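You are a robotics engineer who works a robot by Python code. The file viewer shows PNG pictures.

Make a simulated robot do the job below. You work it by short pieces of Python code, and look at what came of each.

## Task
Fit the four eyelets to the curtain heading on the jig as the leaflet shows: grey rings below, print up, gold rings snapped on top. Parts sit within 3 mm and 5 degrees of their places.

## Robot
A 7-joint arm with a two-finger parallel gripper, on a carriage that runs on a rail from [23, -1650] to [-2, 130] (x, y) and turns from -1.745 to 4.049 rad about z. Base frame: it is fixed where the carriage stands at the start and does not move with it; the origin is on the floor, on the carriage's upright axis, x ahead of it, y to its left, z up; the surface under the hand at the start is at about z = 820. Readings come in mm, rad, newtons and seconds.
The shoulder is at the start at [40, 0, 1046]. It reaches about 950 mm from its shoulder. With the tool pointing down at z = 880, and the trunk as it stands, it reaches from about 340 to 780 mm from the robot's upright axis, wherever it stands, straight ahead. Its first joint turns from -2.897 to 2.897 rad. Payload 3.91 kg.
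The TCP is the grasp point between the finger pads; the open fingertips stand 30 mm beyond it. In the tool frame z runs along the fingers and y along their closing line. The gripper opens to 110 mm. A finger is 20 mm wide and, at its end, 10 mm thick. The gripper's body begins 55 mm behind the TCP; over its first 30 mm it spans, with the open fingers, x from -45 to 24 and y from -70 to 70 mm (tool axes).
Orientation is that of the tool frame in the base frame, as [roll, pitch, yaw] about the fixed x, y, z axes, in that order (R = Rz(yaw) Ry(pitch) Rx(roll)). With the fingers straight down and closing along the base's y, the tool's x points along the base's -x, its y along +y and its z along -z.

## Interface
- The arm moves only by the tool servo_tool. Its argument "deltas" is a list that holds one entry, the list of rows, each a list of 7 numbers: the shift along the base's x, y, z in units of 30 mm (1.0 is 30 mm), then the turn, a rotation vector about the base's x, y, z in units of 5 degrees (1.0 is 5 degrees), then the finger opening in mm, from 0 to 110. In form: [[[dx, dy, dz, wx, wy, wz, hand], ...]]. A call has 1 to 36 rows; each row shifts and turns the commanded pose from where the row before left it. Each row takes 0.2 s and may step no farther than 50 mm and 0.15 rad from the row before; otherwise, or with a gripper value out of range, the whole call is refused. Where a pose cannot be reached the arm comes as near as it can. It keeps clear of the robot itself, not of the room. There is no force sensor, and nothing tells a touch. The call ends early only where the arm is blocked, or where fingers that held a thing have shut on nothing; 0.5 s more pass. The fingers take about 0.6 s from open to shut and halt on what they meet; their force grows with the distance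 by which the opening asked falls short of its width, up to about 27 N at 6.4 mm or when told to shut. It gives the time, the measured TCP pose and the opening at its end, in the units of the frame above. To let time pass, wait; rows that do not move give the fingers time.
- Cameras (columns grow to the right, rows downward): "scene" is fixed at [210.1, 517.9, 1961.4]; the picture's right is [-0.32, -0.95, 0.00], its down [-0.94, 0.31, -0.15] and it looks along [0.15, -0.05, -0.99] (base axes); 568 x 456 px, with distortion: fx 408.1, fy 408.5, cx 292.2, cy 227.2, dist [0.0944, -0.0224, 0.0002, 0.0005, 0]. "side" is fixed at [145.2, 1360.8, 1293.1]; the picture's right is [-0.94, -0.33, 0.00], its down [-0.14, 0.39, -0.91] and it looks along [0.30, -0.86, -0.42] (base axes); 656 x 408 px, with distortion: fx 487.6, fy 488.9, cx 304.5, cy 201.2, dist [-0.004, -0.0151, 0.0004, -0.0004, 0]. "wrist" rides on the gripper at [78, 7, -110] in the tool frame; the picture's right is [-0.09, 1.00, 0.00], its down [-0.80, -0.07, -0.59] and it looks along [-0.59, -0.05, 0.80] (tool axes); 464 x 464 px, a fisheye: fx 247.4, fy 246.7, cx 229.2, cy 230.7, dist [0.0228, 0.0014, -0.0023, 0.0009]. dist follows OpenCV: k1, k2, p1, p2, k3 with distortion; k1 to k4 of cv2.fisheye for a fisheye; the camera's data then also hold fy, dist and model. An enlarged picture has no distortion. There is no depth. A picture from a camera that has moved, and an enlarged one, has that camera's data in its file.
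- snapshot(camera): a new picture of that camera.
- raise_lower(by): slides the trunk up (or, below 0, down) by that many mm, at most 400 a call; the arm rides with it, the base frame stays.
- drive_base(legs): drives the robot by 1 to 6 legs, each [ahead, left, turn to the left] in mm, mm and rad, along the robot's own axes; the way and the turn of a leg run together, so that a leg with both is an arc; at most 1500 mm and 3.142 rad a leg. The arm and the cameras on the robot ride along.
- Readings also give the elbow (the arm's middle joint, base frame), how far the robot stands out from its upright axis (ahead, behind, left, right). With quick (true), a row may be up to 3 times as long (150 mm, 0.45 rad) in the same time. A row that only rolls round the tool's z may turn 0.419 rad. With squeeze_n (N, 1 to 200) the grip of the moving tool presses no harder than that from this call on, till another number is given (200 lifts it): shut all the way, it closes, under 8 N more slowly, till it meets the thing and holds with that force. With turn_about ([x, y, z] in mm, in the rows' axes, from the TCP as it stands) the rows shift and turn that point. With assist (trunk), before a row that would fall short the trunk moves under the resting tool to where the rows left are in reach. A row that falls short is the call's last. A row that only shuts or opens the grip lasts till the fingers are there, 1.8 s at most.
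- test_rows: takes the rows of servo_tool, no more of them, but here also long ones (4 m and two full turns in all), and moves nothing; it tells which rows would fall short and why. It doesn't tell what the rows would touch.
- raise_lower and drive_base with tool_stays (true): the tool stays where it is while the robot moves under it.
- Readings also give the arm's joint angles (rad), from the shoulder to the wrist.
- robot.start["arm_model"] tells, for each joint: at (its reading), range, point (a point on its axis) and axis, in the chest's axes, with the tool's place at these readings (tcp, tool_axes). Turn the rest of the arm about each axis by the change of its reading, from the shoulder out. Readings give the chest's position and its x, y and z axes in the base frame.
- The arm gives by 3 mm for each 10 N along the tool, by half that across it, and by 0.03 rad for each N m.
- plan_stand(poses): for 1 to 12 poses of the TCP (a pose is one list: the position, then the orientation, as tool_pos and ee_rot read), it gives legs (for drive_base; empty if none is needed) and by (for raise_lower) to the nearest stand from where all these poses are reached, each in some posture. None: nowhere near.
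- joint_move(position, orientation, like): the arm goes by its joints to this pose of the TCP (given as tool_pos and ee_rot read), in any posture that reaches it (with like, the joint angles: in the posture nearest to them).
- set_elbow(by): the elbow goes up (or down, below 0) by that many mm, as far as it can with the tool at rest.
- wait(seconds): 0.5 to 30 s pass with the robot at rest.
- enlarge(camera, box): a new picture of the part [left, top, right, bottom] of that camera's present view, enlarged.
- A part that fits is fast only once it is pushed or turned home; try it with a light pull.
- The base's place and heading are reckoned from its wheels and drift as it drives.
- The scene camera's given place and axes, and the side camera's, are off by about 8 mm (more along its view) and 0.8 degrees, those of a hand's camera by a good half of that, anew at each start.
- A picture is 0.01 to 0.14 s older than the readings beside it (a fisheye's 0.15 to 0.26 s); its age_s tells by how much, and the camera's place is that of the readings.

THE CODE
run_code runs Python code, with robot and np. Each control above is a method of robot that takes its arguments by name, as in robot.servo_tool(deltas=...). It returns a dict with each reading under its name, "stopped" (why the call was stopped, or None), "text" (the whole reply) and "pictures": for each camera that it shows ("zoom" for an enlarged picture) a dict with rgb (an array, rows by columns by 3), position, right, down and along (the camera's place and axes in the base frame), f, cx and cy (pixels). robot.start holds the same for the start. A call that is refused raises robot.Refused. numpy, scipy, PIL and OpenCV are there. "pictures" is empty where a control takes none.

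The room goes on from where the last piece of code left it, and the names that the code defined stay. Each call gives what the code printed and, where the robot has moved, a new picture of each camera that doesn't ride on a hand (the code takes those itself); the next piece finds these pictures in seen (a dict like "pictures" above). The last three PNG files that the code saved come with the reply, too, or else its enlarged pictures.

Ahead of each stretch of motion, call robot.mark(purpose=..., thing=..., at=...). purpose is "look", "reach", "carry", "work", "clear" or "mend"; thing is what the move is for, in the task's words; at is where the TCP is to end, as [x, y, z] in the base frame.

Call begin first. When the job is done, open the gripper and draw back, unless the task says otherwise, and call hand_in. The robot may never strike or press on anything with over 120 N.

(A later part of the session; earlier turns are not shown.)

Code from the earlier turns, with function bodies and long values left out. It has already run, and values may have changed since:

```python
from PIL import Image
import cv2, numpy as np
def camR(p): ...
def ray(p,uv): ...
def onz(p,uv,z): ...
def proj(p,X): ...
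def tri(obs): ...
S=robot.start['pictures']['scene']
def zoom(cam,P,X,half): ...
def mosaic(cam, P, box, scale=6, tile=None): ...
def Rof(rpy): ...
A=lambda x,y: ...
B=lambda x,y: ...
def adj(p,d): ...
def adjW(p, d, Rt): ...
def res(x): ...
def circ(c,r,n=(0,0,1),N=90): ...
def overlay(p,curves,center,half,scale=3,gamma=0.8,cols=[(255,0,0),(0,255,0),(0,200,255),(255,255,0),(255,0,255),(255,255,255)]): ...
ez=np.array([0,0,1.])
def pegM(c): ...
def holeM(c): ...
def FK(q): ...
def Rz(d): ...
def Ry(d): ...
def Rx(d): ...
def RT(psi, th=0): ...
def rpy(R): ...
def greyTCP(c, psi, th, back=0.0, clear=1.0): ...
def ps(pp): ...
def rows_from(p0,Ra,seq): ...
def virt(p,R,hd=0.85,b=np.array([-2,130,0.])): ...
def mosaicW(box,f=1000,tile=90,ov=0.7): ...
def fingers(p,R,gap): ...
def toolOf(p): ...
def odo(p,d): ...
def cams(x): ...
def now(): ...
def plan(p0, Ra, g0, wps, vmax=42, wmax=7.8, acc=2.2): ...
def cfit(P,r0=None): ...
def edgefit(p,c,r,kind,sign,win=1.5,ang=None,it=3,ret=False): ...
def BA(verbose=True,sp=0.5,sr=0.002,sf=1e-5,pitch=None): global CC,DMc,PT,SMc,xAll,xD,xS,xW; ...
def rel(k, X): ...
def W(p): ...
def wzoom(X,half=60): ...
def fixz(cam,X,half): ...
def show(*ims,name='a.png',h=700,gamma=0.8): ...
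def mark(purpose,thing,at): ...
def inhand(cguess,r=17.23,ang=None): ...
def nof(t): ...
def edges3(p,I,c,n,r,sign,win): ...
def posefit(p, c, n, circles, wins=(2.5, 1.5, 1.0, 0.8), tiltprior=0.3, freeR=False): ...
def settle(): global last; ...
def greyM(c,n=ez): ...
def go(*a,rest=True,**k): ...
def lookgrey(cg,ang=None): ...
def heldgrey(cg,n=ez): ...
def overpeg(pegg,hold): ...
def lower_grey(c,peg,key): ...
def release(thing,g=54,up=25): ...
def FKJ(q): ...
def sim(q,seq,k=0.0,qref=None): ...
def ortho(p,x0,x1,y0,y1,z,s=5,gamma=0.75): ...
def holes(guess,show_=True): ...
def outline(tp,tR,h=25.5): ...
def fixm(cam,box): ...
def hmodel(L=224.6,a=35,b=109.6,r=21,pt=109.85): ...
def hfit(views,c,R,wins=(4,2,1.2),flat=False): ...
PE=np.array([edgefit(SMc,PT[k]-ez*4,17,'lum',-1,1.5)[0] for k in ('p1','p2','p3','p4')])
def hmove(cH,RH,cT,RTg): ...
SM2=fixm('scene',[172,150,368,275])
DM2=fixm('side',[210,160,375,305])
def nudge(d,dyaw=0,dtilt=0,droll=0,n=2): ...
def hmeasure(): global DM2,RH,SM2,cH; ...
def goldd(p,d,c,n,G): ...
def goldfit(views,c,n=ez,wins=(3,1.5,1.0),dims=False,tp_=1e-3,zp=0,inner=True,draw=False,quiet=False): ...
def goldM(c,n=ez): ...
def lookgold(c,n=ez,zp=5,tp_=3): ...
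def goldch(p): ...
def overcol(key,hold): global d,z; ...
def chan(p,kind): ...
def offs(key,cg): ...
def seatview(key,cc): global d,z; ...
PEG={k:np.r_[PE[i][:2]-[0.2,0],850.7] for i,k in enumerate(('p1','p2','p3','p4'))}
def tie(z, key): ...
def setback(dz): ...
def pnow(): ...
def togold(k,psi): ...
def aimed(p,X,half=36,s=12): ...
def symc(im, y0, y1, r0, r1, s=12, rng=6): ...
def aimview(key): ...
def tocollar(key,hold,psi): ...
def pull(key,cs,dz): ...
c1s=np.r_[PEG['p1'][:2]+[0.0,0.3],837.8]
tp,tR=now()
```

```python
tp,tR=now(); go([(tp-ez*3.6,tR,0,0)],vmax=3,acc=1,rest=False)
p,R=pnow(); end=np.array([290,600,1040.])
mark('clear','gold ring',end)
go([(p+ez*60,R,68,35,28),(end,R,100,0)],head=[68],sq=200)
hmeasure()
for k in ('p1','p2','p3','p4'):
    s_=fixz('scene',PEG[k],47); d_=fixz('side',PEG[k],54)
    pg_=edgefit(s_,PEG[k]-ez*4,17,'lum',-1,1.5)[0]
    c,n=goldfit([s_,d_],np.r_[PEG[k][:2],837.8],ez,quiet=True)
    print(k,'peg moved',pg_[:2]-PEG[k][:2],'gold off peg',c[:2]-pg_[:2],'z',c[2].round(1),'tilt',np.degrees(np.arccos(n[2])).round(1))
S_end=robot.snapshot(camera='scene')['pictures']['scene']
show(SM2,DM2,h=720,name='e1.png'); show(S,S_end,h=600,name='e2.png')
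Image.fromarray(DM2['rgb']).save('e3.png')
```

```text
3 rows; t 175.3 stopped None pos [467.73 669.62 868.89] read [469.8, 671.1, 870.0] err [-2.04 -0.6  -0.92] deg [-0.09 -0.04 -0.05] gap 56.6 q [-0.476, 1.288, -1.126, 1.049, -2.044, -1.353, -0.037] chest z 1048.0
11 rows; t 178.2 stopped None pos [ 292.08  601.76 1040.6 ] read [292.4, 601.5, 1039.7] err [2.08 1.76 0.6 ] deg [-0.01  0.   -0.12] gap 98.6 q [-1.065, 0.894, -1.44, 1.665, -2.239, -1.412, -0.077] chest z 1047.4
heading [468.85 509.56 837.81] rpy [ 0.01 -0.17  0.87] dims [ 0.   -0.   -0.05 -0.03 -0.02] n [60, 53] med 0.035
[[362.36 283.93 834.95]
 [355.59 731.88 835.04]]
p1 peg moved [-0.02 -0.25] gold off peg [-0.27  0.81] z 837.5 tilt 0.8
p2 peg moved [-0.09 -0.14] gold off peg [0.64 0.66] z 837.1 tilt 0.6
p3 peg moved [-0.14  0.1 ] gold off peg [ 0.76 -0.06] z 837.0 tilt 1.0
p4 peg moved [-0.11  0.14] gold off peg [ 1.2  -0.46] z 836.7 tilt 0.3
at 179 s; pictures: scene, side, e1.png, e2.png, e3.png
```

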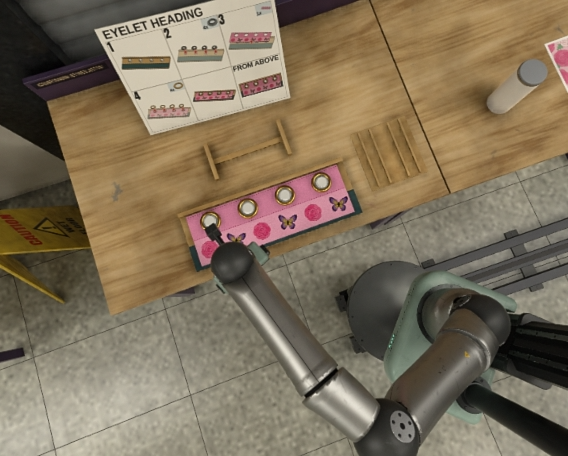

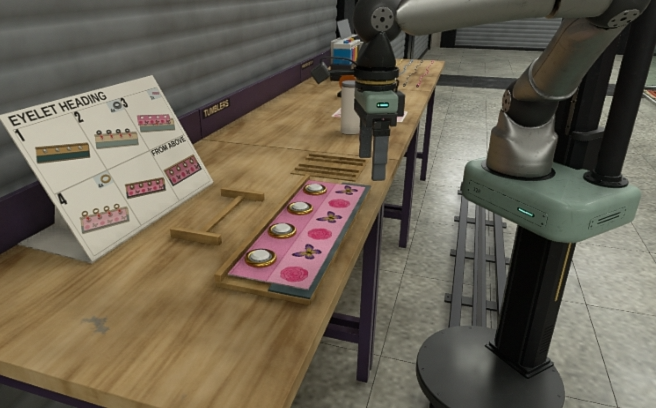

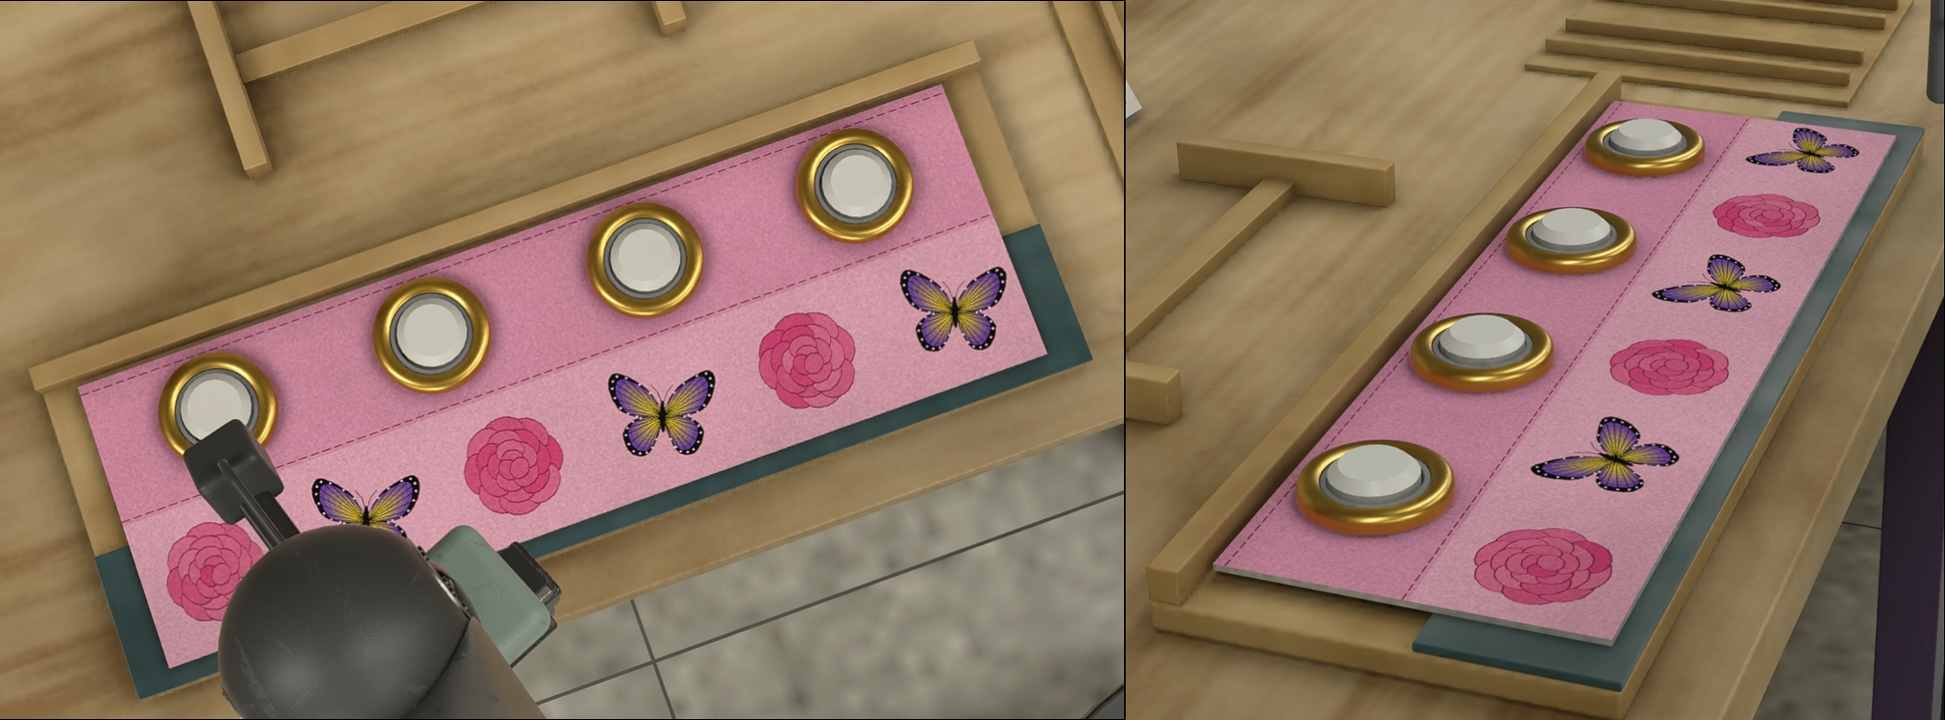

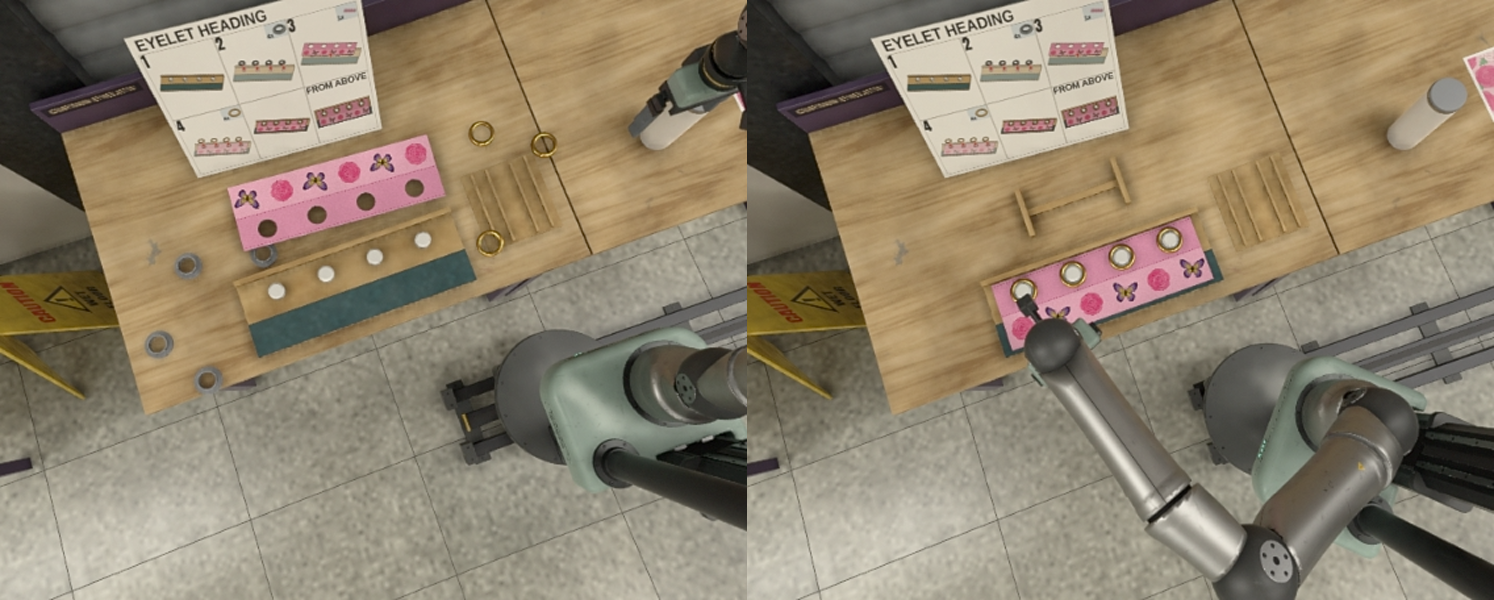

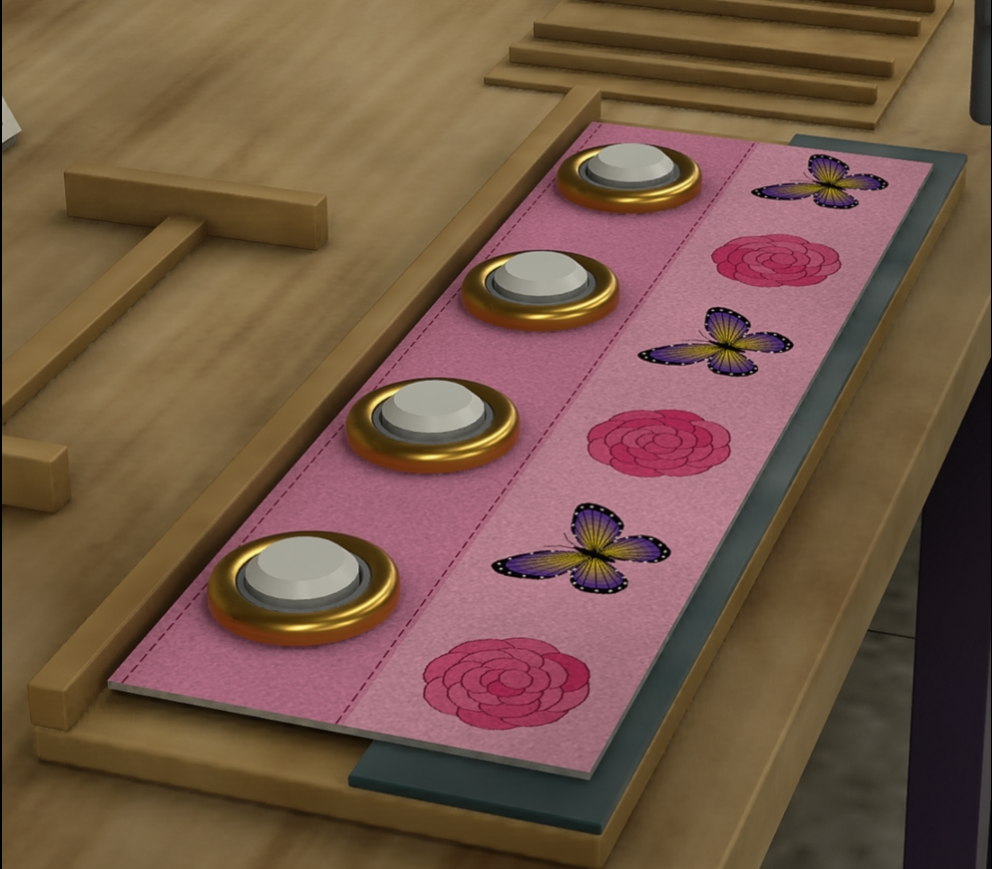

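```python
_hm=hmodel
def hmodel():
    P,N,T=_hm(); k=T<3; return P[k],N[k],T[k]
cH,RH=hfit([SM2,DM2],np.array([472.1,508.4,837.8]),Rz(0.6),wins=(2.5,2,1.2))
print('off pegs',cH[:2]-PE.mean(0)[:2])
cs=np.array([[35,224.6,0],[35,-224.6,0],[-109.9,-224.6,0],[-109.9,224.6,0]])@RH.T+cH
ol=np.vstack([np.linspace(a,b,200) for a,b in zip(cs,np.roll(cs,1,0))])
Image.fromarray(np.vstack([np.hstack([overlay(p,[ol],c,40,4) for c in cs]) for p in (SM2,DM2)])).save('f.png')
```

```text
heading [471.85 509.63 837.82] rpy [ 0.   -0.01  0.86] dims [ 0.1   0.1  -0.07  0.   -0.  ] n [178, 187] med 0.039
off pegs [-0.39  1.36]
at 179 s; pictures: f.png
```

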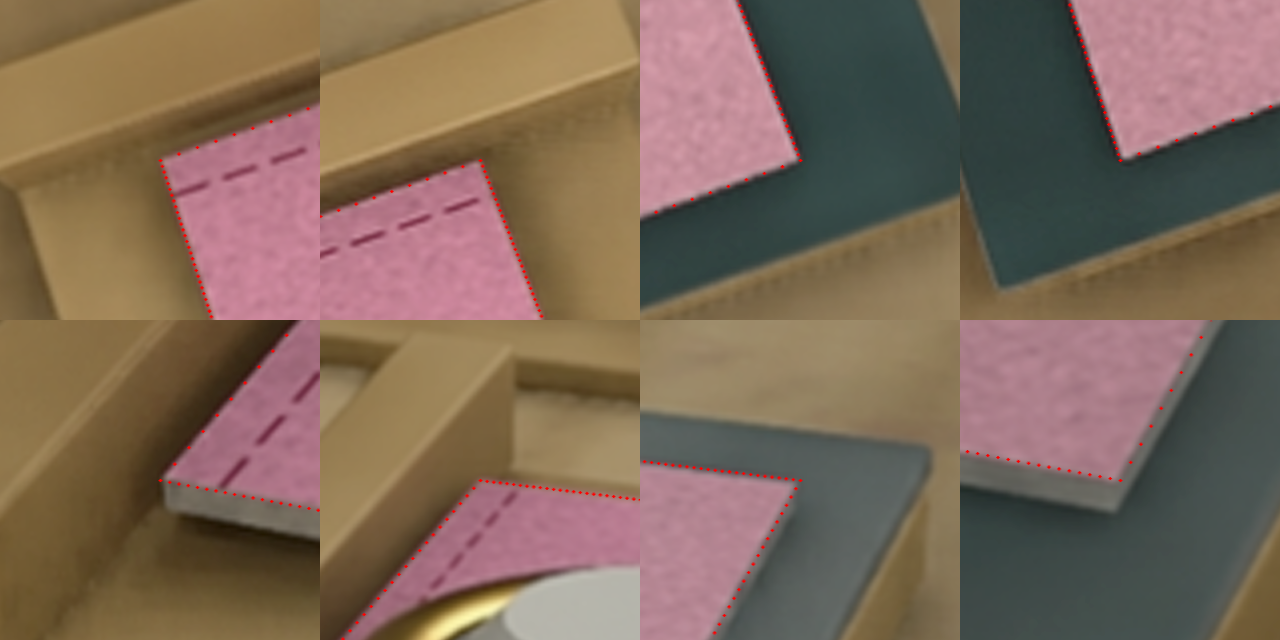

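Request:
hand_in()

```text
Handed in.
```

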